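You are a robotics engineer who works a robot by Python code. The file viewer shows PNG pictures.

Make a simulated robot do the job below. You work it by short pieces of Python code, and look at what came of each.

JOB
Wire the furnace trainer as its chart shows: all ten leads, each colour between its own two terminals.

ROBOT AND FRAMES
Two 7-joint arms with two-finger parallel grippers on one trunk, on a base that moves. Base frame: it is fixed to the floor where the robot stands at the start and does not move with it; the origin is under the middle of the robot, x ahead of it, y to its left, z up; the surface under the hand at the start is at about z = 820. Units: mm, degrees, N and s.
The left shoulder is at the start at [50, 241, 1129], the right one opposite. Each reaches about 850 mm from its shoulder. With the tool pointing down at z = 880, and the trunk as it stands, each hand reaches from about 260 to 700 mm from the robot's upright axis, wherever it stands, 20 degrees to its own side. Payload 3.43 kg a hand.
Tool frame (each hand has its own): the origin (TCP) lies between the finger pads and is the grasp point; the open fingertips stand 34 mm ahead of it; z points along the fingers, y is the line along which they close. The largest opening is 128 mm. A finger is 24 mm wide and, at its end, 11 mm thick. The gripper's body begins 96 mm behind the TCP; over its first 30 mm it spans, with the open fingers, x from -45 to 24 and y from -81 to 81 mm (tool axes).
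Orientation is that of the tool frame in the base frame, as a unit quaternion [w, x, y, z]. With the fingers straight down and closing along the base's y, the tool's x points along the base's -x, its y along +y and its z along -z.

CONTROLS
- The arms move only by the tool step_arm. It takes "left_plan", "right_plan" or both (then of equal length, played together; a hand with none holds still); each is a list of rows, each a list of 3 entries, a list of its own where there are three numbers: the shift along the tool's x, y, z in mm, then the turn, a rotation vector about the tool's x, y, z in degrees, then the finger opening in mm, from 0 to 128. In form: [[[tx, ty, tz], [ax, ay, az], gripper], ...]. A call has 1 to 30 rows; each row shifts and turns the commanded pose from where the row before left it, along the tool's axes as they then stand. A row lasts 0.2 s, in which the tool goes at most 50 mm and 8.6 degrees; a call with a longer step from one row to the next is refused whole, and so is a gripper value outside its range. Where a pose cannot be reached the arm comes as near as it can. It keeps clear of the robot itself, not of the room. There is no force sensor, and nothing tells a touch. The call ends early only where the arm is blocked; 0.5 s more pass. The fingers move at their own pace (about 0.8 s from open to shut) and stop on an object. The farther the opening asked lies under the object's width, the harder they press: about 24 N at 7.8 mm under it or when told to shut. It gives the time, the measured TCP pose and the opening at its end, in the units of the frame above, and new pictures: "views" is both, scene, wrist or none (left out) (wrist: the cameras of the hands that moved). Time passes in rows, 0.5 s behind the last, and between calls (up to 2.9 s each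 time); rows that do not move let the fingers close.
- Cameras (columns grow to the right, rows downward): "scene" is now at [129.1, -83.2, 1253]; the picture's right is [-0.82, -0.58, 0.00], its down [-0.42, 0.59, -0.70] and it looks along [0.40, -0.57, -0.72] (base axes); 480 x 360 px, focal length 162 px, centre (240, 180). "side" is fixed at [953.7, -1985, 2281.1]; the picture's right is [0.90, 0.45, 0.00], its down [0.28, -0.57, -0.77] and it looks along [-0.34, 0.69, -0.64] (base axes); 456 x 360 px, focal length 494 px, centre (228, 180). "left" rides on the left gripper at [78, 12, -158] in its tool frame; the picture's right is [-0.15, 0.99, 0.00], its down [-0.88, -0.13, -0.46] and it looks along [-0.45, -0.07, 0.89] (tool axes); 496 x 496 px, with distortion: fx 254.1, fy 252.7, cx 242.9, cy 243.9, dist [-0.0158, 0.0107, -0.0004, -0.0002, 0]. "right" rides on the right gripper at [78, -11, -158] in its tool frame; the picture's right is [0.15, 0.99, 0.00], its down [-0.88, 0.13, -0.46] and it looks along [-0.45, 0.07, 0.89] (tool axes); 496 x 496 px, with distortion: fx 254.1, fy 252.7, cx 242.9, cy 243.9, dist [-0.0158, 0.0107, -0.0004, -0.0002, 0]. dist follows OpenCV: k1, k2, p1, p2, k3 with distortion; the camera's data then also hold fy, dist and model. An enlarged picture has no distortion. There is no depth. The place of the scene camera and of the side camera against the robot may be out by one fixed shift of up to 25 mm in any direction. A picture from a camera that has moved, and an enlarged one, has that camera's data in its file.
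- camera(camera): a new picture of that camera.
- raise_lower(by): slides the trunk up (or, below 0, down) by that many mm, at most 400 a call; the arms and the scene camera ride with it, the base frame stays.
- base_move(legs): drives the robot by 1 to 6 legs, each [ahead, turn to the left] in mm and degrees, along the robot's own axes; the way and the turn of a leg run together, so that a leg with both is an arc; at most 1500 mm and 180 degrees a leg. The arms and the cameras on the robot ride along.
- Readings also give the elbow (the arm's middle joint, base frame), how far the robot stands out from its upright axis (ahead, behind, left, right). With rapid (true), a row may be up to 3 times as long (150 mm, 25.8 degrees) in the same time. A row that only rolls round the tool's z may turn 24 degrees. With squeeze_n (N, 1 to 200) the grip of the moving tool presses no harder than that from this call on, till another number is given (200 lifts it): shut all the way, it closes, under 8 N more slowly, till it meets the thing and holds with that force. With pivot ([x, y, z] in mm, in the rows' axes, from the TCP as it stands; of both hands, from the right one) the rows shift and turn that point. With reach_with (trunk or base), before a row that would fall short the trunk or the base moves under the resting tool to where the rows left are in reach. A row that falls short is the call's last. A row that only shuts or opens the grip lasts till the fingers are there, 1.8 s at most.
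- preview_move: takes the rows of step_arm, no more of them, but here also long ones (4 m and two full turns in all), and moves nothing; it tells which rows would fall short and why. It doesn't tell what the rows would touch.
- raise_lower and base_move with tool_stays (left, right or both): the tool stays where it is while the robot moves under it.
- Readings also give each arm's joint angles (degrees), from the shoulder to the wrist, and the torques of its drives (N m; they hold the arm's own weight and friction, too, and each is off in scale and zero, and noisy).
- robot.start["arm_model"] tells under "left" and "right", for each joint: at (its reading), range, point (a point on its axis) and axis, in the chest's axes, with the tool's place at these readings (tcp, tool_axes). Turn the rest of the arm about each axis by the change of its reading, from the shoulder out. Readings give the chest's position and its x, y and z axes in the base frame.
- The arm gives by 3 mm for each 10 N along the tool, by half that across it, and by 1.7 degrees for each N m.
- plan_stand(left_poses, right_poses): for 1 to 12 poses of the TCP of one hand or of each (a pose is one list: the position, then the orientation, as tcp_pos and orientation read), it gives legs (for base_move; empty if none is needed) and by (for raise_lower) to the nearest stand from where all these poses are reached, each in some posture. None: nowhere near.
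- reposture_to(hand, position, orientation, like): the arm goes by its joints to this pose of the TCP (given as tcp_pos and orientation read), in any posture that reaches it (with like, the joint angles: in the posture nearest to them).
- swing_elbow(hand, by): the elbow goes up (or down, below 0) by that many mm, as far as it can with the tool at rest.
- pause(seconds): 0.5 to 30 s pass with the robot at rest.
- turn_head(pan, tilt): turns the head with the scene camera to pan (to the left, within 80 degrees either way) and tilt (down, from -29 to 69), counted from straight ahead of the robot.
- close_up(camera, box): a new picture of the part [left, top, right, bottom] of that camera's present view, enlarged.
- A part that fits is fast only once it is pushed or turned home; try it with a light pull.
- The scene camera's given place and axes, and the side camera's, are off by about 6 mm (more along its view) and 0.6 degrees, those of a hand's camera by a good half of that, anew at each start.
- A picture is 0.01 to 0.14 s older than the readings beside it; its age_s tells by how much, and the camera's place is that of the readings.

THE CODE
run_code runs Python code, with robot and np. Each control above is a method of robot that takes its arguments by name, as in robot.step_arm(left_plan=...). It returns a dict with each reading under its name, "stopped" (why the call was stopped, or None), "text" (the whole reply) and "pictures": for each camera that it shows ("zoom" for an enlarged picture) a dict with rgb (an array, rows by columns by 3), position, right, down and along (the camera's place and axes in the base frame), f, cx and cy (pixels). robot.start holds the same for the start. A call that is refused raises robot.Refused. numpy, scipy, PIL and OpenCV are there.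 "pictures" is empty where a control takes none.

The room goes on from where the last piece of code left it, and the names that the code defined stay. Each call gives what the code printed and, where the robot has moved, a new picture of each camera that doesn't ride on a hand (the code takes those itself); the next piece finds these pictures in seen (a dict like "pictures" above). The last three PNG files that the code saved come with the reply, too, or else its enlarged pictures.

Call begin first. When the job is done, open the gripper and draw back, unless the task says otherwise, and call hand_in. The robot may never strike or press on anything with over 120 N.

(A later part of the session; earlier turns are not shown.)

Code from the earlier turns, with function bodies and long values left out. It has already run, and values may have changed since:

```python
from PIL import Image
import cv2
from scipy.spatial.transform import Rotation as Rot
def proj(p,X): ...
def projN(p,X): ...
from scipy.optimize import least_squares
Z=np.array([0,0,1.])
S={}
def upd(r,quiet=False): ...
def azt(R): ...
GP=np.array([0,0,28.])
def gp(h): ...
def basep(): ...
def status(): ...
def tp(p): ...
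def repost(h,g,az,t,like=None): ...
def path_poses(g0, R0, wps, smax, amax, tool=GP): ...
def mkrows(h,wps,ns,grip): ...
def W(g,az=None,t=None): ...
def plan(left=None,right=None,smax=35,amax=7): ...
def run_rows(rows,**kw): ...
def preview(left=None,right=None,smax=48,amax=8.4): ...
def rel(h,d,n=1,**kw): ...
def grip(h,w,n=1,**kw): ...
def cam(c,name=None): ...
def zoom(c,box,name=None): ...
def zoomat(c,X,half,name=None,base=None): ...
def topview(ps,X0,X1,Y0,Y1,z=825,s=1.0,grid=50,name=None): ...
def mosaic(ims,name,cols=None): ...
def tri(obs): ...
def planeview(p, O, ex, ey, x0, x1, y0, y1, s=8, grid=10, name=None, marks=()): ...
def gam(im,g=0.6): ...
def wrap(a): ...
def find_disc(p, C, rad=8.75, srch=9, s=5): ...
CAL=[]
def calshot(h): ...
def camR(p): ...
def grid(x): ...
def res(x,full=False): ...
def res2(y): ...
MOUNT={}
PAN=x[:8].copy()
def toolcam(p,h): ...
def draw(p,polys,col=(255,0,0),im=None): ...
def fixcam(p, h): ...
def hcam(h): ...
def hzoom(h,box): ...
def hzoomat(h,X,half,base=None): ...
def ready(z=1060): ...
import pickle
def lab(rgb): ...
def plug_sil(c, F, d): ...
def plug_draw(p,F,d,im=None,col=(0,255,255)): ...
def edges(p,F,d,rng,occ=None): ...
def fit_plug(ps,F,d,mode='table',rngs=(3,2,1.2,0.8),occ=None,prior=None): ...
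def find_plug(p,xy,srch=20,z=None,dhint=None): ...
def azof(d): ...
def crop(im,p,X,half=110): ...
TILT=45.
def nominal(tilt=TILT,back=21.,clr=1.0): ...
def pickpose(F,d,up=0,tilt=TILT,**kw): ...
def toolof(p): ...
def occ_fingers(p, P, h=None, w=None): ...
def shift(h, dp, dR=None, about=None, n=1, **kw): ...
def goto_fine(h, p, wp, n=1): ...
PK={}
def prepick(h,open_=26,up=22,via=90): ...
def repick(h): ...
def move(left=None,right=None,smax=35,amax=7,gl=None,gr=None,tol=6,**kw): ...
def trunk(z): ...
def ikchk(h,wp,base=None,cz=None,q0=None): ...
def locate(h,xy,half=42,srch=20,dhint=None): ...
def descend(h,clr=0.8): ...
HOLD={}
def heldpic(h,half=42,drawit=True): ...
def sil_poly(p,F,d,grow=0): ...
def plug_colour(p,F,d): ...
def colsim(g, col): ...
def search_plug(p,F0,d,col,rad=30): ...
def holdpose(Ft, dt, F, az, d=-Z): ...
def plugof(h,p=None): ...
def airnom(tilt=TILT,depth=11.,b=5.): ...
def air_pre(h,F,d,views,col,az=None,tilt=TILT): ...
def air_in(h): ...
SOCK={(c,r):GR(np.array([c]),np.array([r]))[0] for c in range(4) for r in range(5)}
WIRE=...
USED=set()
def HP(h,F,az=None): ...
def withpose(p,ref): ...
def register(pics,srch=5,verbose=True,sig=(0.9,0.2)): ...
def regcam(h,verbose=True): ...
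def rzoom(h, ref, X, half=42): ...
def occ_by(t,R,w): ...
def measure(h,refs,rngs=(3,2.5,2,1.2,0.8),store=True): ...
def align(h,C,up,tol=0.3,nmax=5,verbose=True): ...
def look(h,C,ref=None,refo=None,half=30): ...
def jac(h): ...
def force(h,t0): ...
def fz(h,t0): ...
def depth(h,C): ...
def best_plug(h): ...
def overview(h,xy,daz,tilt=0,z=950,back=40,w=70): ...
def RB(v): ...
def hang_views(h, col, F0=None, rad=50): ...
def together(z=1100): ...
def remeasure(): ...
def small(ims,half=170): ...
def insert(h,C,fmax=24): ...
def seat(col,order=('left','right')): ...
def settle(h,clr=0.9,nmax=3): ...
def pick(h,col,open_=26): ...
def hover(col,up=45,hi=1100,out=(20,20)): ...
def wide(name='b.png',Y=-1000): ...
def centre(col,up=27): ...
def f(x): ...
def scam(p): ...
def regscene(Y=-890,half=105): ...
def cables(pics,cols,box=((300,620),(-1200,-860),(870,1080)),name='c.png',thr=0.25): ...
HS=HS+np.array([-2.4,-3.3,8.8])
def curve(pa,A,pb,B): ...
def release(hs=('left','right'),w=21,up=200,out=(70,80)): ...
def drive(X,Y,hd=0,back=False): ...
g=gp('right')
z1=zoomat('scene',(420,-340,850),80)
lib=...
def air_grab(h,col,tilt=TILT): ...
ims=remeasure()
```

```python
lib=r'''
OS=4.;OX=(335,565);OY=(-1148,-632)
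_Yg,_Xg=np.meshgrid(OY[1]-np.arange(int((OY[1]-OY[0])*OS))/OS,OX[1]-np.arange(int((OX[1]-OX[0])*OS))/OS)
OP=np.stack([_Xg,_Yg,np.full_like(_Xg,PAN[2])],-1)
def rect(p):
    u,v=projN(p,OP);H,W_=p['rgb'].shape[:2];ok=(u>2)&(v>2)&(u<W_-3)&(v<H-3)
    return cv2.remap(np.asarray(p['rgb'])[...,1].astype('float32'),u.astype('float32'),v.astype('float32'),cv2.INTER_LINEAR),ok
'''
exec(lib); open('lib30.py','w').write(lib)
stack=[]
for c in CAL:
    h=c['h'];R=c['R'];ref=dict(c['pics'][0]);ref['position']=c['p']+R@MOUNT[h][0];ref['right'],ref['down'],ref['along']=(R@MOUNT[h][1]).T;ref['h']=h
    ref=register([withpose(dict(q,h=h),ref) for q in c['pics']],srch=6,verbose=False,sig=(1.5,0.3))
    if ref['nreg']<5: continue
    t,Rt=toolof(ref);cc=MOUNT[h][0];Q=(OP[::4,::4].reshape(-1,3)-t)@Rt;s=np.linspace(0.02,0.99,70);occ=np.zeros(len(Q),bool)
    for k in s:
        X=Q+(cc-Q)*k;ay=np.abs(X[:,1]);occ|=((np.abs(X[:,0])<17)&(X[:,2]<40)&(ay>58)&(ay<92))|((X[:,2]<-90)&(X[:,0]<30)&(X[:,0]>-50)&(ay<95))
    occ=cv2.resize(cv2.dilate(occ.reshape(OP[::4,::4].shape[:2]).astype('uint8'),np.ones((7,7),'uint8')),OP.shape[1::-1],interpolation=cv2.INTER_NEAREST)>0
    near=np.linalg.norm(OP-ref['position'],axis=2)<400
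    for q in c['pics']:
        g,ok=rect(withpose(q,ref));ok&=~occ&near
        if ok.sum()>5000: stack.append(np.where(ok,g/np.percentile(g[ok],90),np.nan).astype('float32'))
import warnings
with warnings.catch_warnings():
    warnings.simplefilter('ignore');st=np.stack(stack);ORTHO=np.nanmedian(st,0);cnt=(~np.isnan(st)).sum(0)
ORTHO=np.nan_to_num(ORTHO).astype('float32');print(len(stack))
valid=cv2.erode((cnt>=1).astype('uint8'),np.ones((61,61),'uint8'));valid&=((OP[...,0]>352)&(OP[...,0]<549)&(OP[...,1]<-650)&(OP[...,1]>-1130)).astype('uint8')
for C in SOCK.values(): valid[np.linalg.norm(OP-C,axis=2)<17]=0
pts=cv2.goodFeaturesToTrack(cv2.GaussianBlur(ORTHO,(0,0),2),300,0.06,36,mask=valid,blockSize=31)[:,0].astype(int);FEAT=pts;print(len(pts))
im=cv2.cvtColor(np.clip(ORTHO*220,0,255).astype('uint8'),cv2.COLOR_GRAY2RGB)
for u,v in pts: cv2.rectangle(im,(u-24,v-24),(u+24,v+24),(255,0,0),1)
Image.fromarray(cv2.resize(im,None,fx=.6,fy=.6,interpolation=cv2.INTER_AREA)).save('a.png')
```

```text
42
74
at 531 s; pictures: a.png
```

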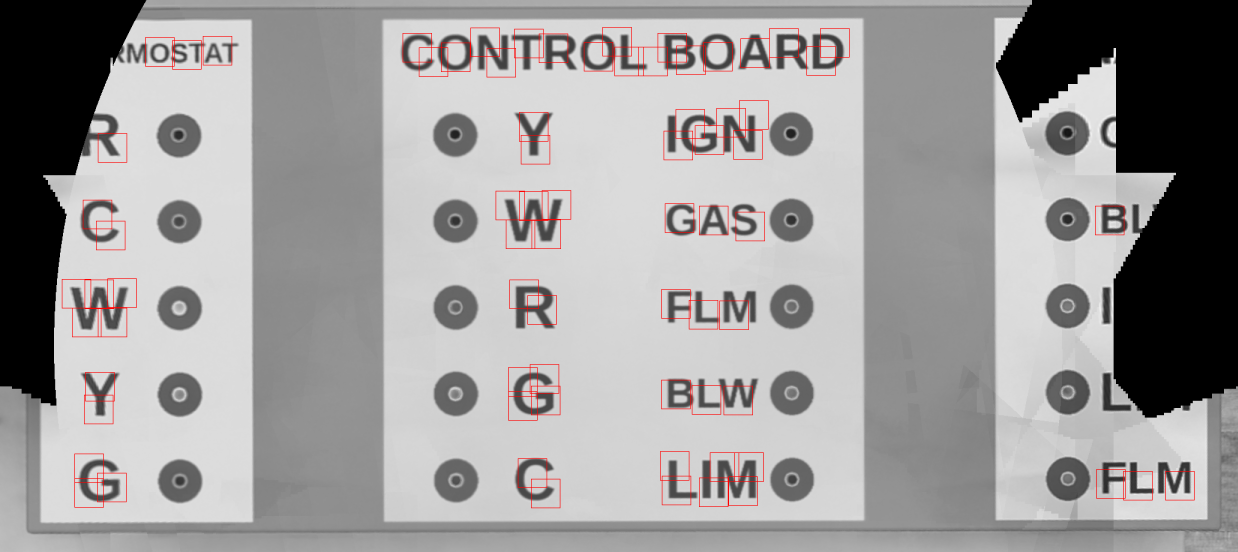

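```python
stack=[]
for c in CAL:
    h=c['h'];R=c['R'];ref=dict(c['pics'][0]);ref['position']=c['p']+R@MOUNT[h][0];ref['right'],ref['down'],ref['along']=(R@MOUNT[h][1]).T;ref['h']=h
    ref=register([withpose(dict(q,h=h),ref) for q in c['pics']],srch=6,verbose=False,sig=(1.5,0.3))
    if ref['nreg']<5: continue
    t,Rt=toolof(ref);cc=MOUNT[h][0];Q=(OP[::4,::4].reshape(-1,3)-t)@Rt;occ=np.zeros(len(Q),bool)
    for k in np.linspace(0.02,0.99,90):
        X=Q+(cc-Q)*k;ay=np.abs(X[:,1]);occ|=((np.abs(X[:,0])<17)&(X[:,2]<40)&(ay>58)&(ay<92))|((X[:,2]<-88)&(X[:,0]<32)&(X[:,0]>-50)&(ay<95))
    occ=cv2.resize(cv2.dilate(occ.reshape(OP[::4,::4].shape[:2]).astype('uint8'),np.ones((7,7),'uint8')),OP.shape[1::-1],interpolation=cv2.INTER_NEAREST)>0
    near=np.linalg.norm(OP-ref['position'],axis=2)<580
    for q in c['pics']:
        g,ok=rect(withpose(q,ref));ok&=~occ&near
        if ok.sum()>5000: stack.append(np.where(ok,g/np.percentile(g[ok],90),np.nan).astype('float32'))
with warnings.catch_warnings():
    warnings.simplefilter('ignore');st=np.stack(stack);O2=np.nanmedian(st,0);cnt=(~np.isnan(st)).sum(0)
O2=np.nan_to_num(O2).astype('float32');mid=(OP[...,1]<-765)&(OP[...,1]>-1020);ORTHO=np.where(mid,ORTHO,O2).astype('float32')
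valid=cv2.erode((cnt>=1).astype('uint8'),np.ones((51,51),'uint8'));valid&=((OP[...,0]>352)&(OP[...,0]<552)&(OP[...,1]<-650)&(OP[...,1]>-1131)).astype('uint8')
for C in SOCK.values(): valid[np.linalg.norm(OP-C,axis=2)<16]=0
FEAT=cv2.goodFeaturesToTrack(cv2.GaussianBlur(ORTHO,(0,0),2),300,0.04,34,mask=valid,blockSize=31)[:,0].astype(int);print(len(FEAT))
lib=r'''
def register(pics,srch=5,verbose=True,sig=(0.9,0.2),feat=True):
    p0=pics[0];ob=[]
    for q in pics:
        q=withpose(q,p0);H,W_=q['rgb'].shape[:2]
        for k,C in SOCK.items():
            u,v=proj(q,C)
            if k in USED or not(5<u<W_-5 and 5<v<H-5): continue
            d=find_disc(q,C,rad=9,srch=srch)
            if d is not None and d[2]>0.6 and abs(d[3]-9)<0.5 and d[1]<0.2:
                uv=proj(q,d[0]);ob.append((k,C,(uv[0]-q['cx'])/q['f'],(uv[1]-q['cy'])/q['f'],1. if d[2]>0.85 else 0.4))
        if feat:
            g,ok=rect(q);a=22;b=a+int(min(srch,3.5)*OS)
            for u,v in FEAT:
                if v<b or u<b or ok[v-b:v+b+1,u-b:u+b+1].shape!=(2*b+1,2*b+1) or not ok[v-a-4:v+a+5,u-a-4:u+a+5].all(): continue
                r=cv2.matchTemplate(g[v-b:v+b+1,u-b:u+b+1],ORTHO[v-a:v+a+1,u-a:u+a+1],cv2.TM_CCOEFF_NORMED);i,j=np.unravel_index(r.argmax(),r.shape)
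                if r[i,j]<0.9 or min(i,j)<1 or max(i,j)>r.shape[0]-2: continue
                di=0.5*(r[i-1,j]-r[i+1,j])/(r[i-1,j]-2*r[i,j]+r[i+1,j]);dj=0.5*(r[i,j-1]-r[i,j+1])/(r[i,j-1]-2*r[i,j]+r[i,j+1])
                C=OP[v,u];X=C-np.array([i+di-(b-a),j+dj-(b-a),0])/OS;uv=proj(q,X)
                ob.append(((u,v),C,(uv[0]-q['cx'])/q['f'],(uv[1]-q['cy'])/q['f'],0.5))
    if not ob:
        print('nothing to register on');return dict(p0,nreg=0)
    G=np.array([o[1] for o in ob]);xy=np.array([o[2:4] for o in ob]);w=np.array([o[4] for o in ob]);R0=camR(p0);c0=p0['position'];piv=toolof(p0)[0] if 'h' in p0 else c0
    def ap(x):
        Rn=Rot.from_rotvec(np.radians(x[3:])).as_matrix();return piv+x[:3]+Rn@(c0-piv),Rn@R0
    def f(x):
        c,R=ap(x);d=(G-c)@R;return np.r_[((d[:,:2]/d[:,2:]-xy)*d[:,2:]*w[:,None]/0.08).ravel(),x[:3]/sig[0],x[3:]/sig[1]]
    s=least_squares(f,np.zeros(6),loss='soft_l1');c,R=ap(s.x)
    q=dict(p0);q['position']=c;q['right'],q['down'],q['along']=R.T;q['nreg']=len({o[0] for o in ob})
    if verbose: print(' reg',p0.get('h'),'n',q['nreg'],'corr',s.x,'rms',round(float(np.std(s.fun[:-6])*0.08),2))
    return q
def regcam(h,verbose=True):
    return register([hzoom(h,[120,0,370,250]),hzoom(h,[130,110,350,330])],verbose=verbose)
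'''
exec(lib); open('lib31.py','w').write(lib)
pickle.dump((ORTHO,FEAT,HS),open('ortho.pkl','wb'))
im=cv2.cvtColor(np.clip(ORTHO*220,0,255).astype('uint8'),cv2.COLOR_GRAY2RGB)
for u,v in FEAT: cv2.rectangle(im,(u-22,v-22),(u+22,v+22),(255,0,0),1)
Image.fromarray(cv2.resize(im,None,fx=.5,fy=.5,interpolation=cv2.INTER_AREA)).save('b.png')
for h in('left','right'):
    ps_=[hzoom(h,[120,0,370,250]),hzoom(h,[130,110,350,330])];register(ps_,feat=False);register(ps_)
ims=remeasure();mosaic(small(ims),'a.png')
```

```text
111
 reg left n 1 corr [-0.8  -0.49  0.26 -0.07  0.03 -0.11] rms 0.01
 reg left n 31 corr [-0.95 -0.21  0.64 -0.06  0.04 -0.14] rms 0.03
 reg right n 3 corr [-0.43 -0.14 -0.18 -0.03  0.01 -0.05] rms 0.0
 reg right n 45 corr [-0.34 -0.03 -0.55  0.02  0.01 -0.03] rms 0.02
 reg left n 31 corr [-0.95 -0.21  0.64 -0.06  0.04 -0.14] rms 0.03
 reg right n 45 corr [-0.34 -0.03 -0.55  0.02  0.01 -0.02] rms 0.02
left in hand [-13.17   0.39  38.58] angle [45.71  0.26] change [-0.39  0.1  -0.19] fit 0.88
right in hand [-6.81  0.52 47.23] angle [43.33  1.21] change [0.91 0.3  0.8 ] fit 0.8
at 531 s; pictures: b.png, a.png
```

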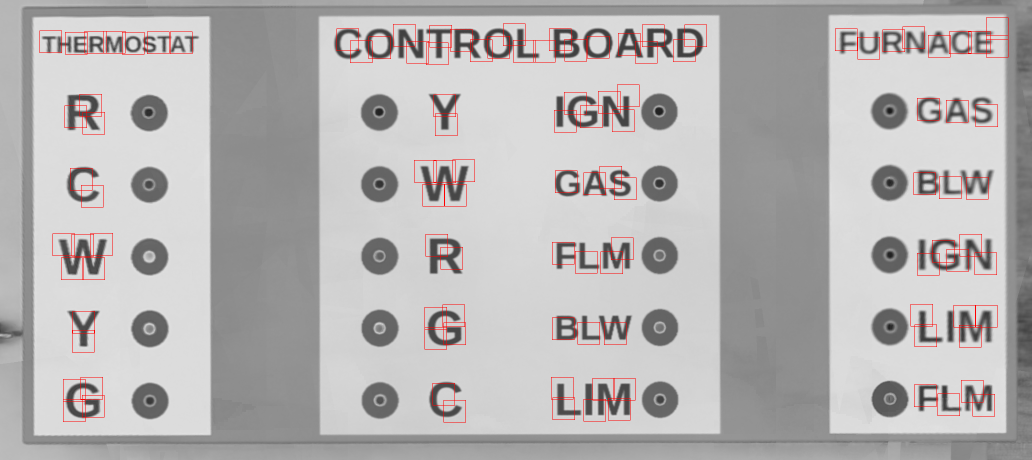

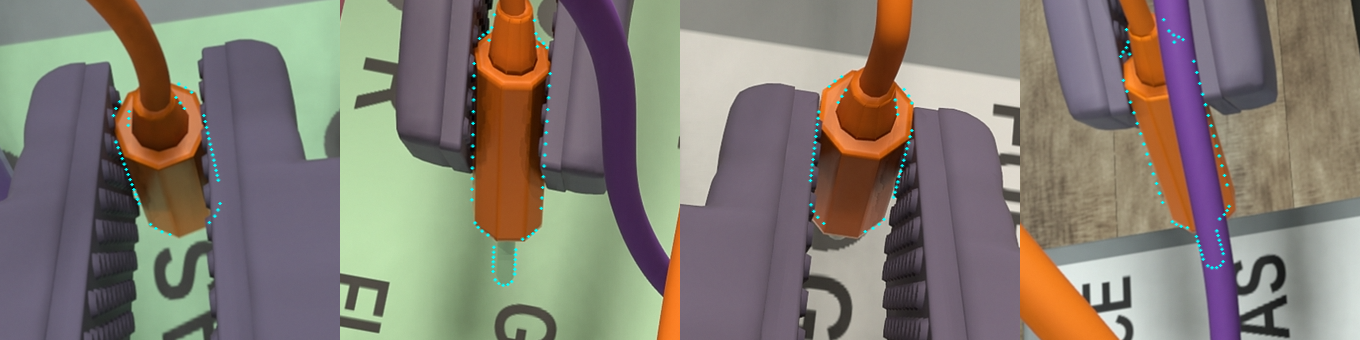

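```python
def sethold(h,F,ang,ang2=0):
    a=np.radians(ang);b=np.radians(ang2);HOLD[h]=(np.array(F,float),np.array([-np.sin(a)*np.cos(b),np.sin(b),np.cos(a)*np.cos(b)]))
sethold('right',[-7.58,-0.3,47.57],45.28,-0.3)
sL,sR=[SOCK[k] for k in WIRE['orange']]
move(left=HP('left',sL+Z*27),right=HP('right',sR+Z*27),smax=10,amax=2)
ok,ims=seat('orange');mosaic(ims,'a.png')
```

```text
left n27 start [ 0.59 -0.15 16.31] in [ 0.    0.04 10.84] f3 5.98/9N 1.72/11N 0.24/14N pull 0.26/-4N press [ 0.06 -0.02  0.22]/4N True
right n38 start [-0.19  0.42 17.74] in [-0.08  0.5  10.81] f3 6.33/6N 1.47/8N 0.26/10N 0.19/12N 0.16/15N pull 0.12/0N press [0.14 0.65 0.17]/6N True
  left front face rel. socket [0.05 0.04 0.23] lean [-0.22 -0.3 ] grip 11.4
  right front face rel. socket [0.15 0.66 0.21] lean [0.08 0.32] grip 10.8
at 548 s; pictures: scene, side, a.png
```

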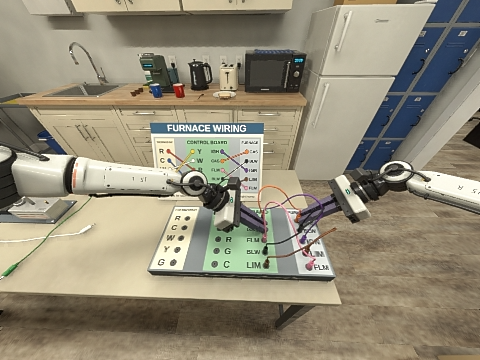

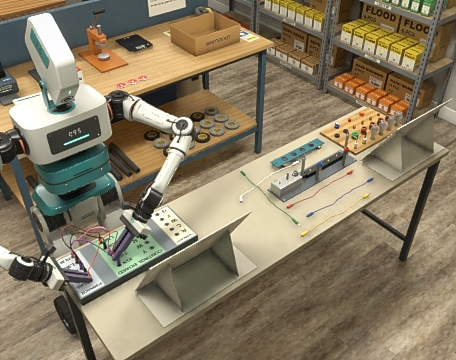

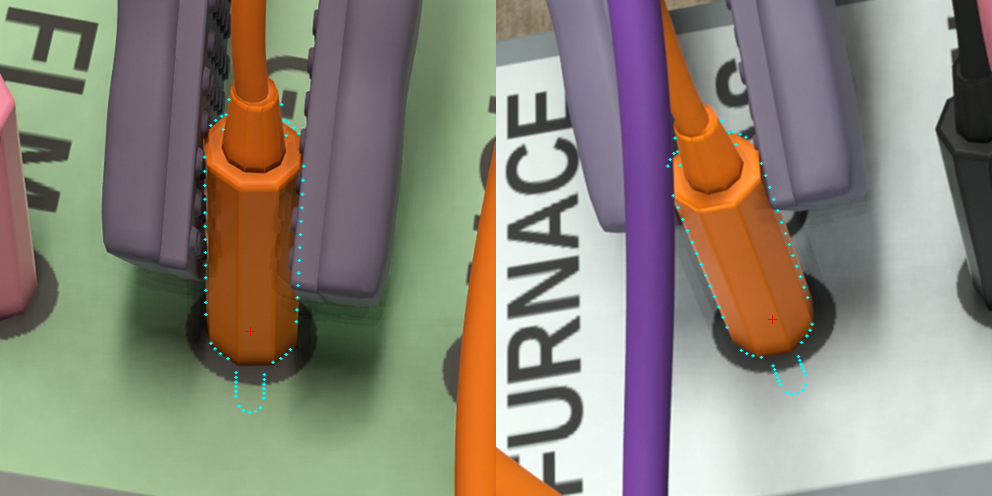

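```python
release();USED.update(WIRE['orange']);upd(robot.pause(seconds=1));wide('b.png')
ready(1140);drive(50,-440,0);trunk(1190)
overview('left',(722,-259),0,tilt=-15,z=960,back=-70)
p=hcam('left');ps=scam(zoomat('scene',(600,-150,850),70));mosaic([p,ps],'a.png');status()
```

```text
base [  48.82 -444.96   -0.8 ]
left gp [ 653.68 -259.22  958.44] az/tilt/roll [179.94 -14.86  -0.11] grip 70.4 q [ 107.   32. -113.   82.  -85.   69. -131.] elb [ 365.  -59. 1265.]
right gp [ 421.26 -594.32 1106.9 ] az/tilt/roll [89.17 20.08  0.08] grip 20.9 q [108.  54. -80. 114. -60.  90. -24.] elb [ 277. -928. 1256.]
base [  48.86 -445.05   -0.8 ] chest z 1190.7 t 570.1
at 570 s; pictures: scene, side, b.png, a.png
```

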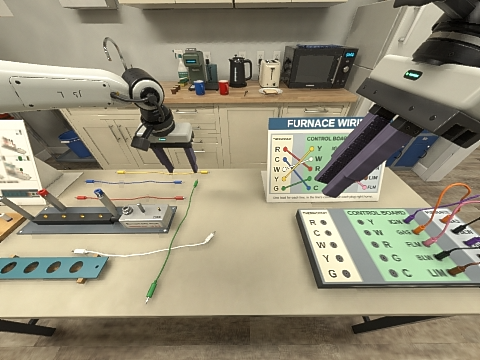

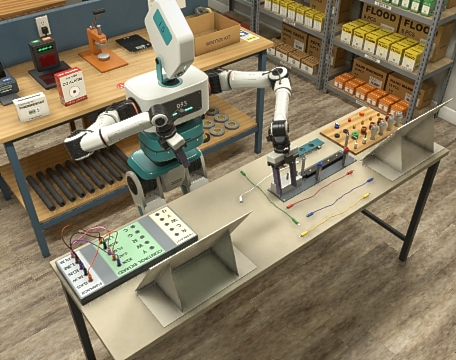

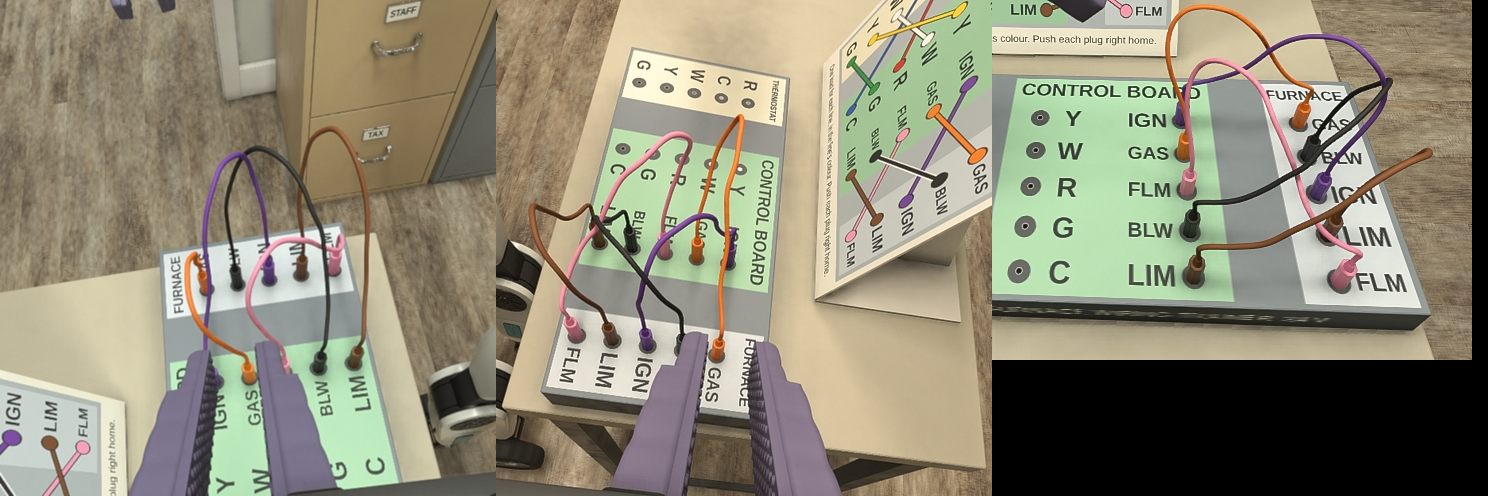

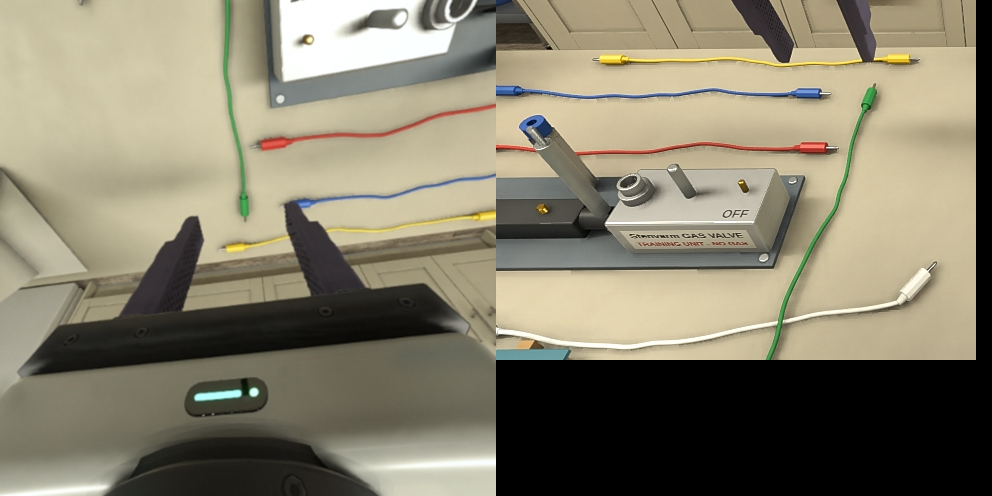

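```python
for nm,a,b in[('box far right top',(283,80),(775-496,169)),('rod top',(399,17),(673-496,167)),('brass',(308,41),(741-496,182)),('knob',(448,3),(631-496,181)),('plate corner',(272,108),(803-496,176))]:
    print(nm,*tri([(p,a),(ps,b)]))
overview('left',(722,-259),0,tilt=-20,z=940,back=-25)
i1=locate('left',(722,-259));F,d=PK['left'];preview(left=[pickpose(F,d,90),pickpose(F,d,0)])
g,R=pickpose(F,d,0);t=g-R@GP;print('camera at',t+R@MOUNT['left'][0],'body corners',[(t+R@np.array(c)).round(0) for c in[(24,81,-96),(24,-81,-96)]])
mosaic(small([i1]),'a.png')
```

```text
box far right top [ 572.09 -214.05  878.53] [4.3 4.3]
rod top [ 541.05 -149.77  922.71] [3.13 3.13]
brass [ 547.36 -196.11  891.84] [2.93 2.93]
knob [ 539.48 -109.8   906.2 ] [0.54 0.54]
plate corner [ 605.54 -218.51  825.83] [3.82 3.82]
left plug [ 736.39 -263.87  825.6 ] az -4.8 fit 0.94
every row is in reach
camera at [ 527.3  -233.38  913.57] body corners [array([ 621., -173.,  904.]), array([ 608., -334.,  904.])]
at 571 s; pictures: scene, side, a.png
```

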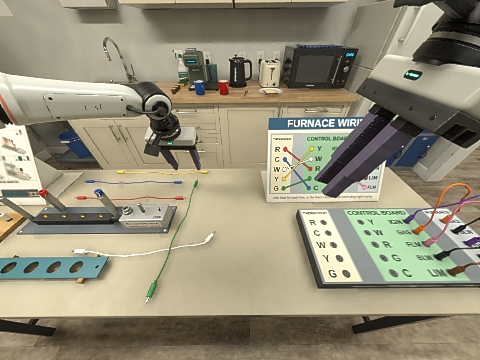

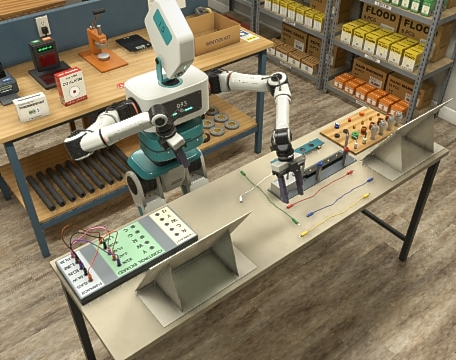

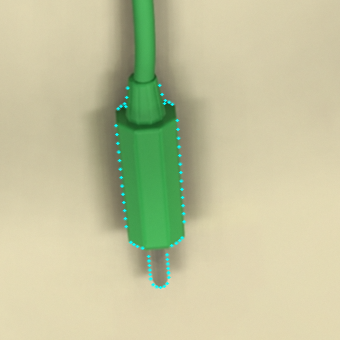

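```python
lib=r'''
def set_pick(t):
    nominal.__defaults__=(t,5.0+24*np.cos(np.radians(t)),1.0);pickpose.__defaults__=(0,t)
'''
exec(lib); open('lib32.py','w').write(lib)
set_pick(38.)
g,R=pickpose(F,d,0);t=g-R@GP;print('camera at',t+R@MOUNT['left'][0],nominal())
ims=pick('left','green');mosaic(small(ims),'a.png');status()
```

```text
camera at [ 538.04 -234.28  935.9 ] (array([-9.68,  0.  , 45.1 ]), array([-0.79,  0.  ,  0.62]))
left refit: along -1.34 across 0.31 daz 0.14 fit 0.86
left plug estimate [ 736.03 -263.59  824.96]
corner z 820.1713086067441 plug in tool [-9.86  1.43 45.08] nominal [-9.8   0.   44.94]
  plug in tool [-10.22   1.05  44.62] move needed [0.23 1.04 0.61] corner z 820.2 fit 1.0
width 11.0
left gp [ 718.04 -262.54  832.84] az/tilt/roll [174.87 -37.7   -0.  ] grip 11.0 q [  92.   32. -122.   84. -127.   40. -106.] elb [ 375.  -59. 1189.]
right gp [ 421.31 -594.41 1106.8 ] az/tilt/roll [89.01 20.07  0.05] grip 20.9 q [108.  54. -79. 114. -60.  90. -24.] elb [ 278. -931. 1256.]
base [  48.86 -445.05   -0.8 ] chest z 1189.5 t 574.4
at 574 s; pictures: scene, side, a.png
```

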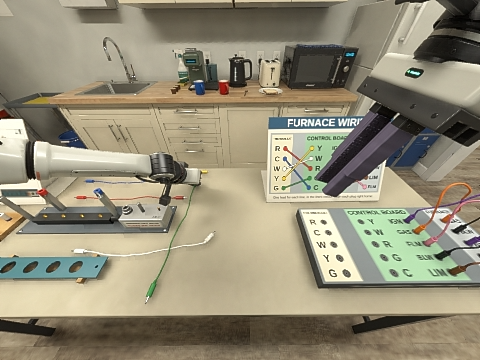

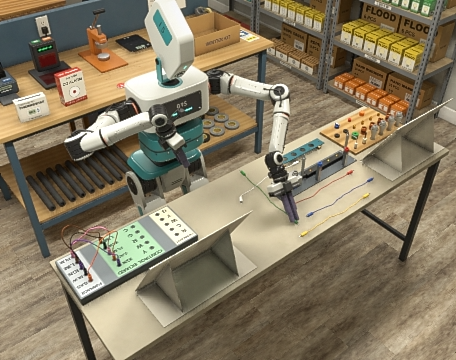

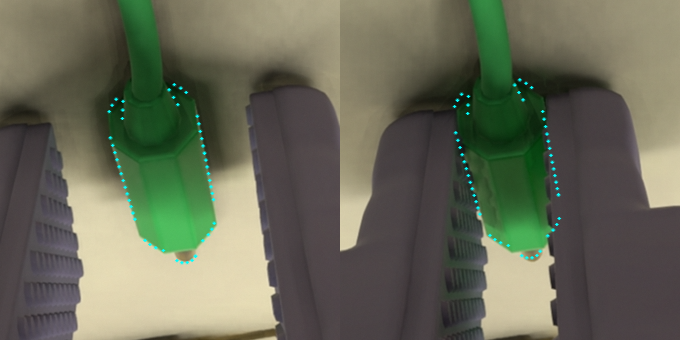

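```python
g=gp('left')
move(left=[W(g+[0,-3,35],175,-38),W((680,-280,960),180,-28),W((570,-290,1080),205,0)],right=[W(RB((380,-200,1080)),89,25)]*3,smax=18)
trunk(1222)
move(left=[W((470,-310,1230),248,35),W(RB((420,70,1300)),-91,52)],smax=16)
upd(robot.pause(seconds=4))
ims=hang_views('right','green');mosaic(ims,'a.png');status()
```

```text
scores 0.7907933 0.78896296 miss [0.96 0.96] F [ 452.35 -433.74  992.36] d [-0.01  0.02 -1.  ] fit 0.82 off [-17.57   7.33   5.67]
left gp [ 470.7  -381.26 1299.97] az/tilt/roll [-91.06  52.03  -0.27] grip 11.0 q [129.  50. -99.  94. -28.  71. -44.] elb [ 272.   20. 1351.]
right gp [ 412.94 -511.92 1023.92] az/tilt/roll [89.12 54.95 -0.01] grip 60.1 q [ 75.  67. -82. 124. -59.  45. -50.] elb [ 227. -968. 1188.]
base [  48.86 -445.05   -0.8 ] chest z 1220.2 t 595.0
at 595 s; pictures: scene, side, a.png
```

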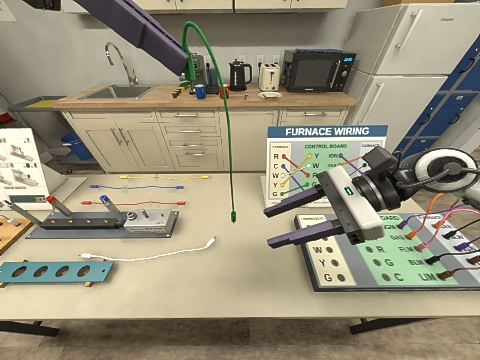

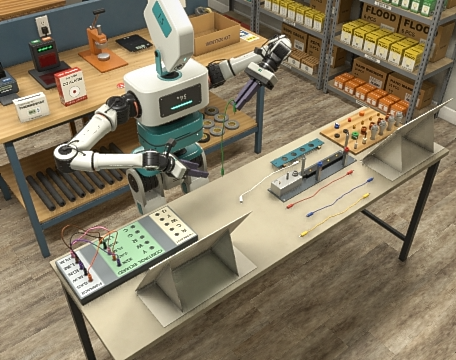

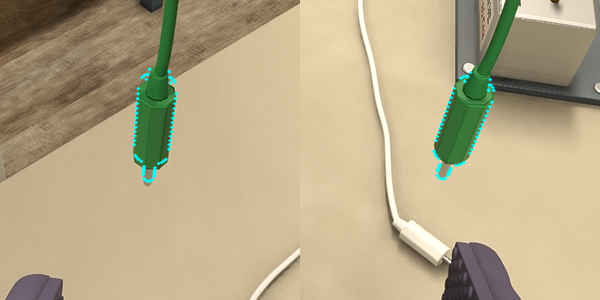

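```python
i0=air_grab('right','green',tilt=35.);together(1110);drive(-10,-770,0)
ims=hover('green',up=48,out=(8,0));mosaic(small(i0[1:]+ims),'a.png');wide('b.png',Y=-840);status()
```

```text
right air plug [ 451.78 -433.35  990.91] was [ 452.35 -433.74  992.36] miss [0.54 0.95 0.96] score 0.79 1.0
width 10.6
base [  -9.83 -774.19    2.  ]
 reg left n 54 corr [-0.07  0.17  1.01  0.01  0.04 -0.07] rms 0.04
 reg right n 37 corr [-0.47 -0.83 -1.32 -0.04 -0.04  0.02] rms 0.03
left in hand [-10.75   0.33  43.9 ] angle [52.12 -0.33] change [-0.33  0.9   0.03] fit 0.87
right in hand [-15.44  -0.39  40.41] angle [54.69 -1.19] change [-0.39  0.51 -1.49] fit 0.75
left gp [ 363.99 -693.68  923.81] az/tilt/roll [-89.99  52.12   0.15] grip 11.0 q [  88.   59. -114.  114.  -47.   32.  -73.] elb [ 198. -270. 1211.]
right gp [ 400.13 -822.13  925.35] az/tilt/roll [89.87 55.02 -0.2 ] grip 10.5 q [ 61.  59. -84. 110. -61.  40. -64.] elb [  211. -1262.  1149.]
base [  -9.83 -774.19    2.  ] chest z 1227.8 t 616.6
at 617 s; pictures: scene, side, a.png, b.png
```

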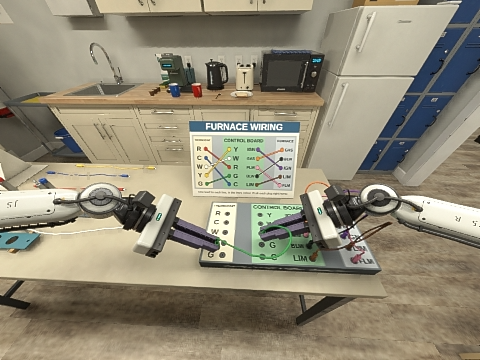

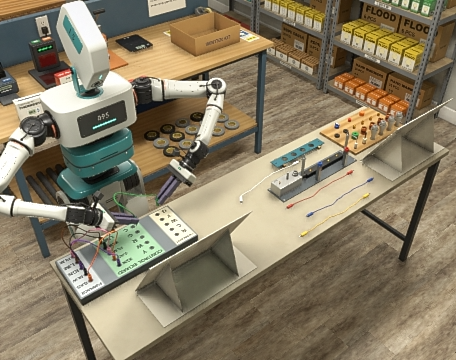

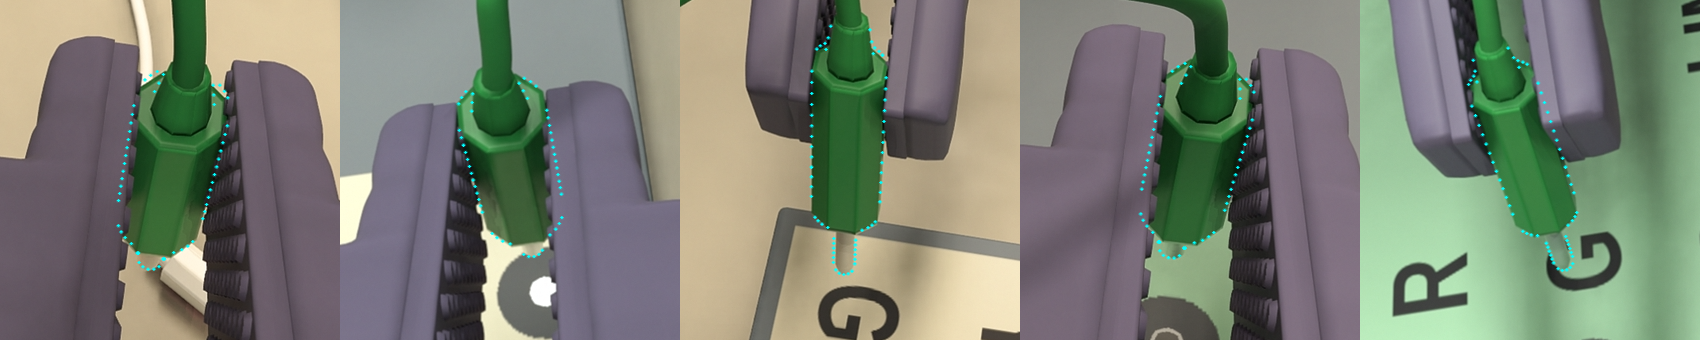

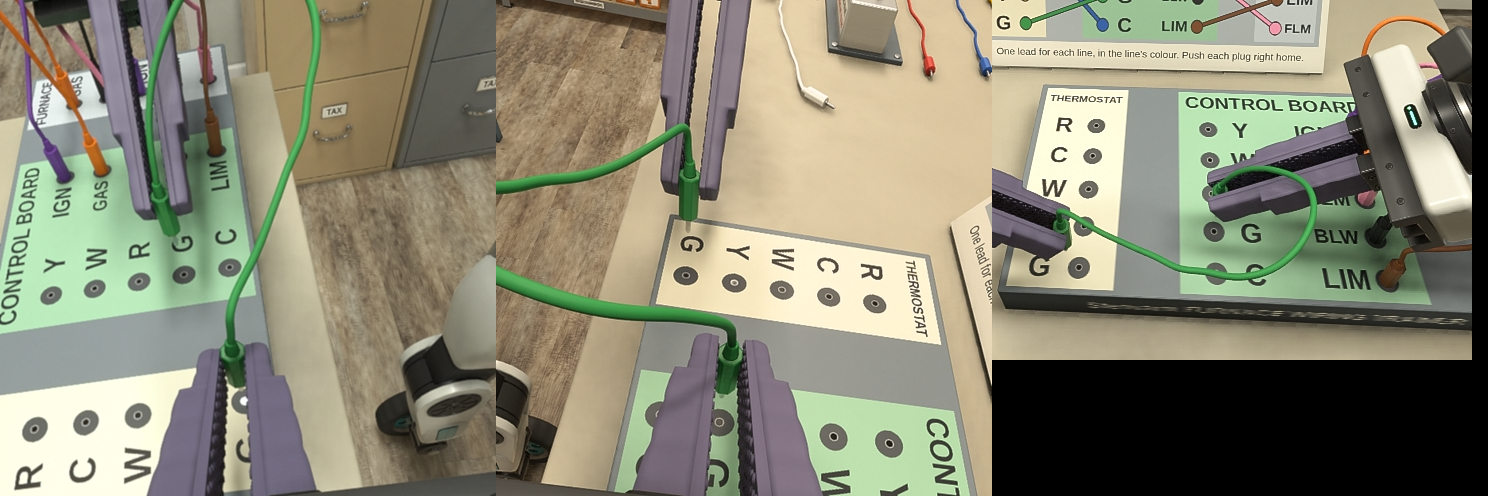

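```python
a=basep()[2]
move(left=[HP('left',(380,-650,1000)),HP('left',(410,-580,1100)),HP('left',RB((420,190,1285)),-90+a)],right=[HP('right',(400,-780,990)),HP('right',(410,-700,1060)),HP('right',RB((420,135,1005)),90+a)],smax=18)
grip('right',50);g=gp('right');move(right=W(g+[0,-70,10]),smax=15)
upd(robot.pause(seconds=4))
ims=hang_views('right','green');mosaic(ims,'a.png');wide('b.png',Y=-900);status()
```

```text
scores 0.78511775 0.8213424 miss [0.12 0.12] F [ 392.75 -622.6   996.58] d [ 0.01  0.02 -1.  ] fit 0.89 off [-9.99  2.15  4.25]
left gp [ 401.07 -565.83 1305.6 ] az/tilt/roll [-88.17  51.85   0.26] grip 11.0 q [128.  62. -95.  86. -29.  89. -51.] elb [ 152. -265. 1316.]
right gp [ 350.69 -696.39 1035.3 ] az/tilt/roll [92.22 55.39  0.03] grip 59.9 q [ 84.  44. -89. 122. -80.  36. -20.] elb [  289. -1205.  1193.]
base [  -9.83 -774.19    2.  ] chest z 1217.2 t 634.0
at 634 s; pictures: scene, side, a.png, b.png
```

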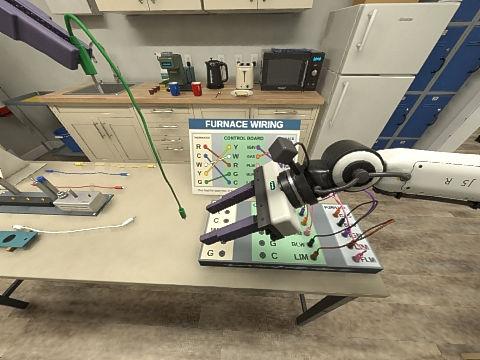

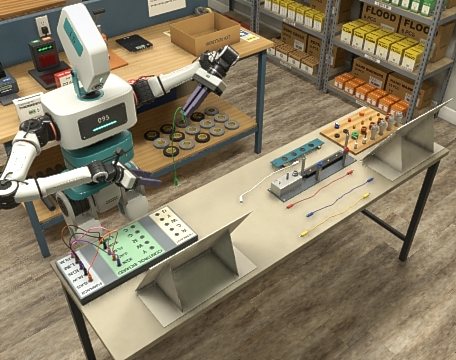

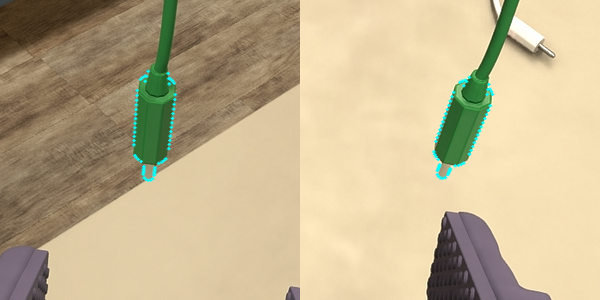

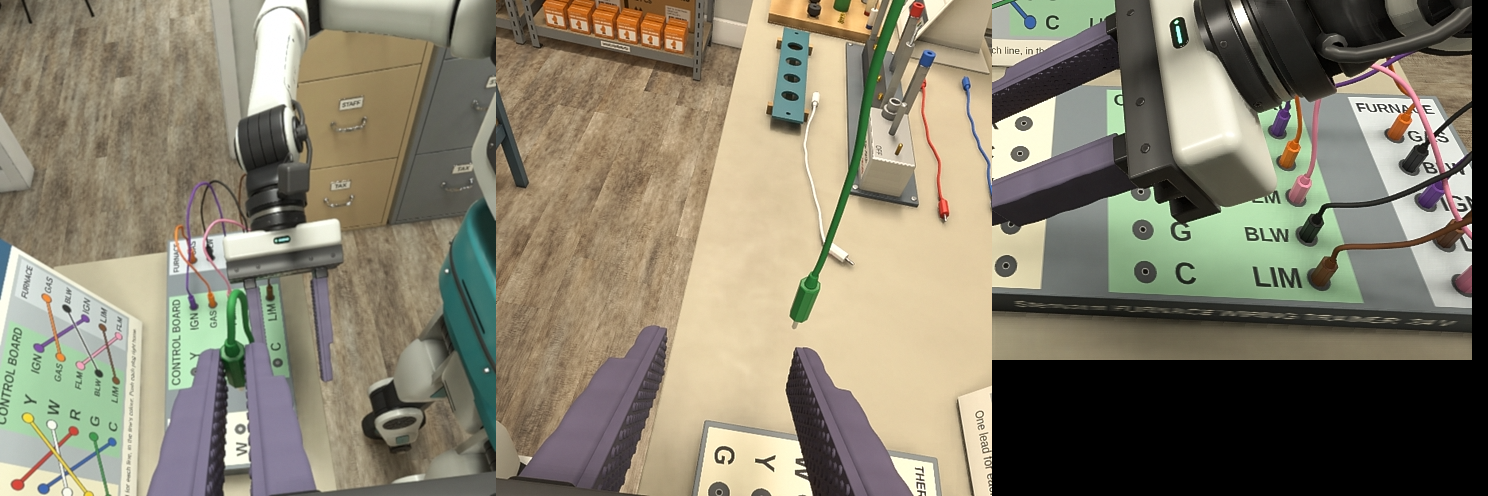

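```python
airnom.__defaults__=(45.,12.,5.)
i0=air_grab('right','green',tilt=55.)
move(left=[HP('left',(400,-600,1180)),HP('left',(380,-660,1100))],right=[HP('right',(400,-680,1050)),HP('right',(400,-790,1100))],smax=22)
ims=hover('green',up=48,out=(8,0));mosaic(small(i0[1:]+ims),'a.png');wide('b.png',Y=-840);status()
```

```text
right air plug [ 392.6  -621.91  996.58] was [ 392.75 -622.6   996.58] miss [0.38 0.37 0.19] score 0.73 0.94
width 11.3
 reg left n 50 corr [-0.29 -0.02  0.44 -0.07 -0.09  0.08] rms 0.04
 reg right n 32 corr [-0.53 -0.64 -0.49 -0.03 -0.02  0.  ] rms 0.03
left in hand [-10.88   0.27  43.99] angle [52.42 -0.49] change [ 0.06  0.   -0.15] fit 0.95
right in hand [-9.88  0.12 45.1 ] angle [36.2   0.14] change [ 0.11  0.44 -2.87] fit 0.9
left gp [ 363.03 -693.31  926.71] az/tilt/roll [-90.23  51.87   0.36] grip 11.0 q [  87.   59. -113.  114.  -48.   33.  -72.] elb [ 195. -269. 1210.]
right gp [ 400.16 -825.59  926.65] az/tilt/roll [89.95 34.96 -0.1 ] grip 11.3 q [ 80.  52. -94. 114. -82.  51. -32.] elb [  257. -1236.  1191.]
base [  -9.83 -774.19    2.  ] chest z 1226.5 t 644.5
at 644 s; pictures: scene, side, a.png, b.png
```

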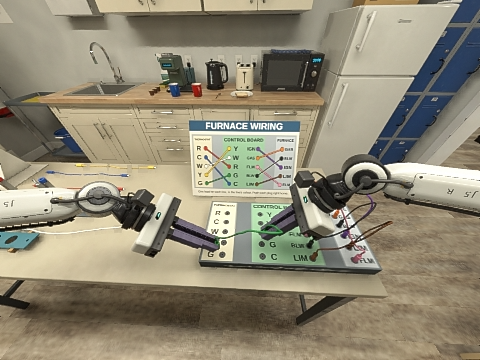

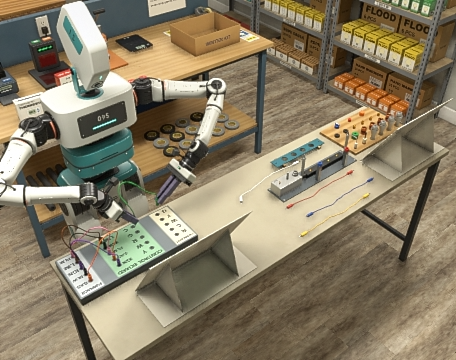

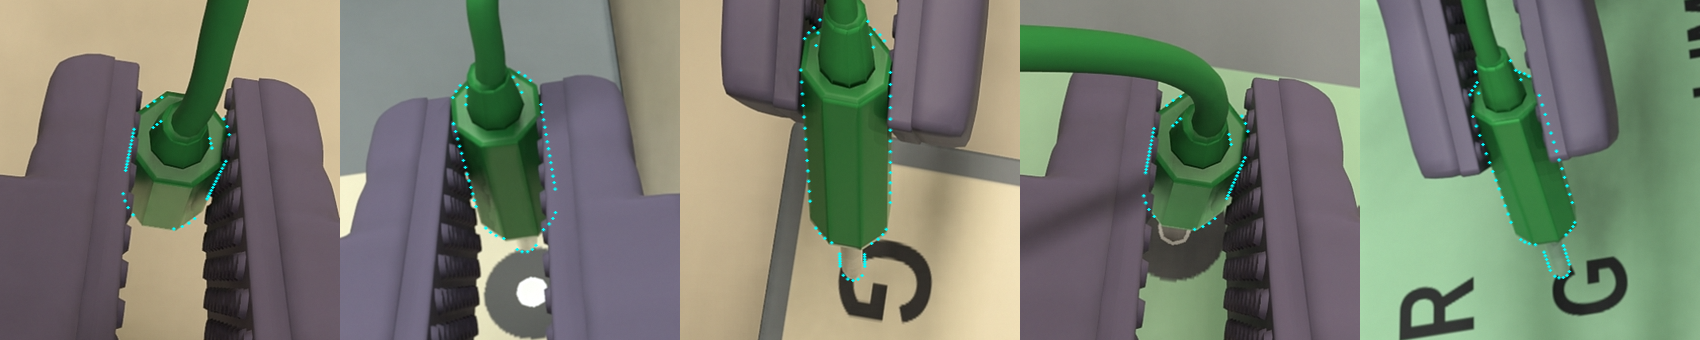

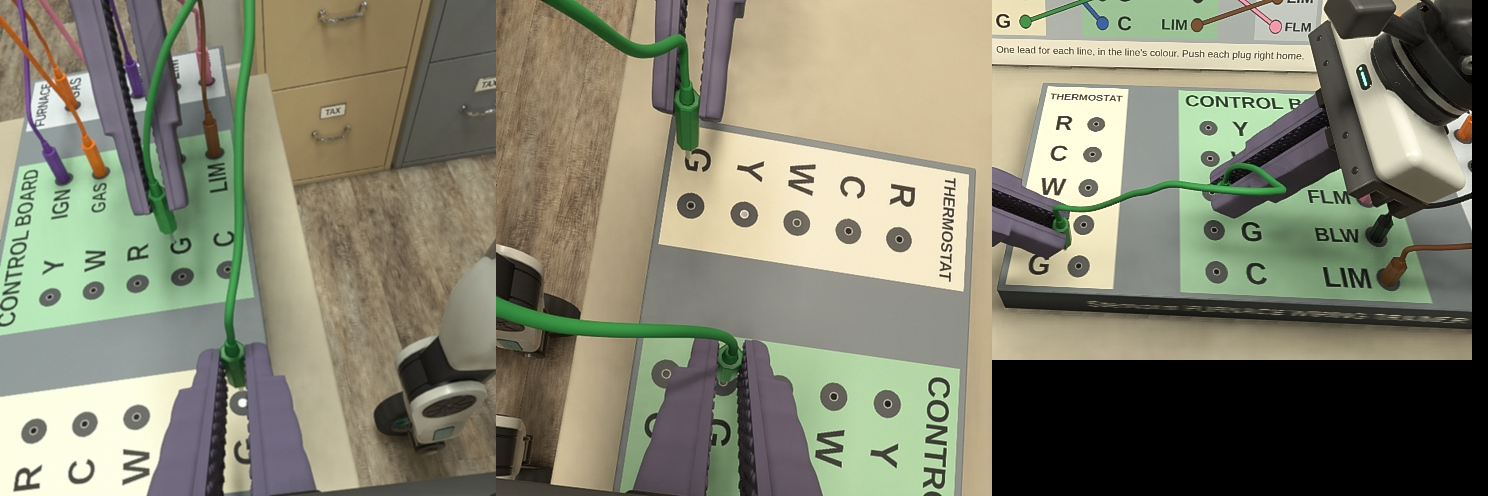

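```python
i0=centre('green')
assert max(PK['leftdt'],PK['rightdt'])<1.0
ok,ims=seat('green');mosaic(ims,'a.png')
```

```text
left in hand [-10.72   0.43  43.85] angle [52.08  0.  ] change [-0.16  0.02  0.2 ] fit 0.96
   tip change [ 0.2   0.28 -0.07]
right in hand [-10.09  -0.27  44.96] angle [36.59 -0.29] change [-0.39 -0.26 -0.02] fit 0.87
   tip change [-0.29 -0.49 -0.19]
left n35 start [ 0.59 -0.04 17.62] in [ 0.78 -1.03 12.84] f9 5.90/8N 1.21/8N 0.33/15N pull 0.44/-6N press [ 0.24 -0.3   0.38]/3N True
right n28 start [ 0.19  0.01 17.03] in [ 0.83  0.18 12.25] f4 4.95/4N 0.06/5N -0.26/8N -0.30/10N -0.43/15N pull -0.46/-0N press [ 0.2   0.69 -0.45]/8N True
  left front face rel. socket [ 0.26 -0.29  0.46] lean [-0.49 -0.7 ] grip 11.0
  right front face rel. socket [ 0.2   0.71 -0.43] lean [0.04 0.07] grip 11.4
at 660 s; pictures: scene, side, a.png
```

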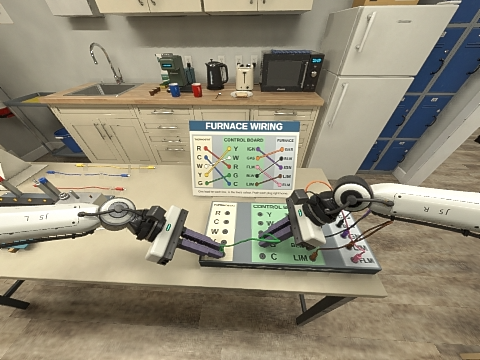

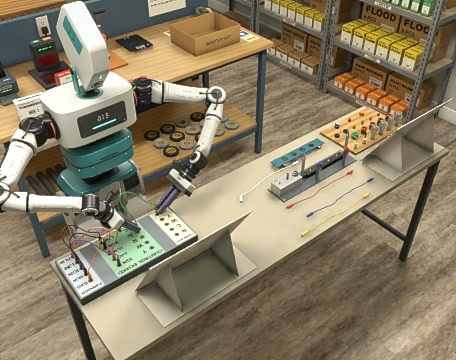

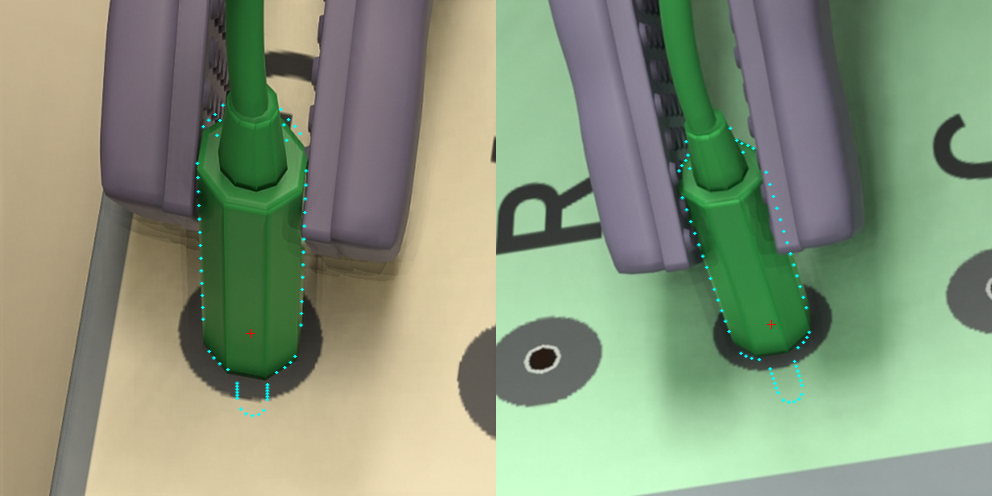

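```python
lib=r'''
def insert(h,C,fmax=26):
    align(h,C,17.5,tol=0.5,nmax=5,verbose=False);t0=np.array(S[h+'_joint torques']);e0,d,ref=depth(h,C)
    shift(h,[0,0,-8],n=3);e,d,ref=depth(h,C);f=fz(h,t0);log=[f'{h} n{ref["nreg"]} start {e0} in {e} f{f:.0f}']
    if e[2]>13.3 or f>12:
        print(log);shift(h,[0,0,8],n=2);raise RuntimeError('pin did not enter')
    cmd=e[2];last=e[2]
    for dz in(7,5,3,2.5,2.5,2.5):
        shift(h,[0,0,-dz],n=3);cmd-=dz;e,d,ref=depth(h,C);f=fz(h,t0);log.append(f'{e[2]:.2f}/{f:.0f}N')
        if (e[2]<1.0 and last-e[2]<0.25 and (f>12 or cmd<-8)) or f>fmax: break
        last=e[2]
    if e[2]>1.0: print(*log,'NOT HOME',e);return False
    z0=e[2];over=z0-cmd;up=min(over-2.0,f/1.8)+0.5;shift(h,[0,0,up],n=2);e,d,ref=depth(h,C);f=fz(h,t0)
    if f>-1.5: shift(h,[0,0,(f+3.5)/2.2],n=1);e,d,ref=depth(h,C);f=fz(h,t0)
    log.append(f'pull {e[2]:.2f}/{f:.0f}N');ok=e[2]<z0+0.4
    shift(h,[0,0,-6],n=2);e,d,ref=depth(h,C);f=fz(h,t0);log.append(f'press {e}/{f:.0f}N')
    shift(h,[0,0,max(0,f/2.3-0.7)],n=1);print(*log,ok);return ok
'''
exec(lib); open('lib33.py','w').write(lib)
sL,sR=[SOCK[k] for k in WIRE['green']];t0=np.array(S['left_joint torques'])
for dz in(-4,-3,-2,8):
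    shift('left',[0,0,dz],n=2);e,d,ref=depth('left',sL);print(e,fz('left',t0))
release(out=(70,35));USED.update(WIRE['green']);upd(robot.pause(seconds=1));wide('a.png',Y=-860)
```

```text
[ 0.28 -0.24  0.36] 11.22349409248674
[ 0.27 -0.23  0.33] 16.15204428979902
[ 0.31 -0.44  0.25] 19.232262259377336
[ 0.27 -0.65  0.34] 1.0026808125417954
at 668 s; pictures: scene, side, a.png
```

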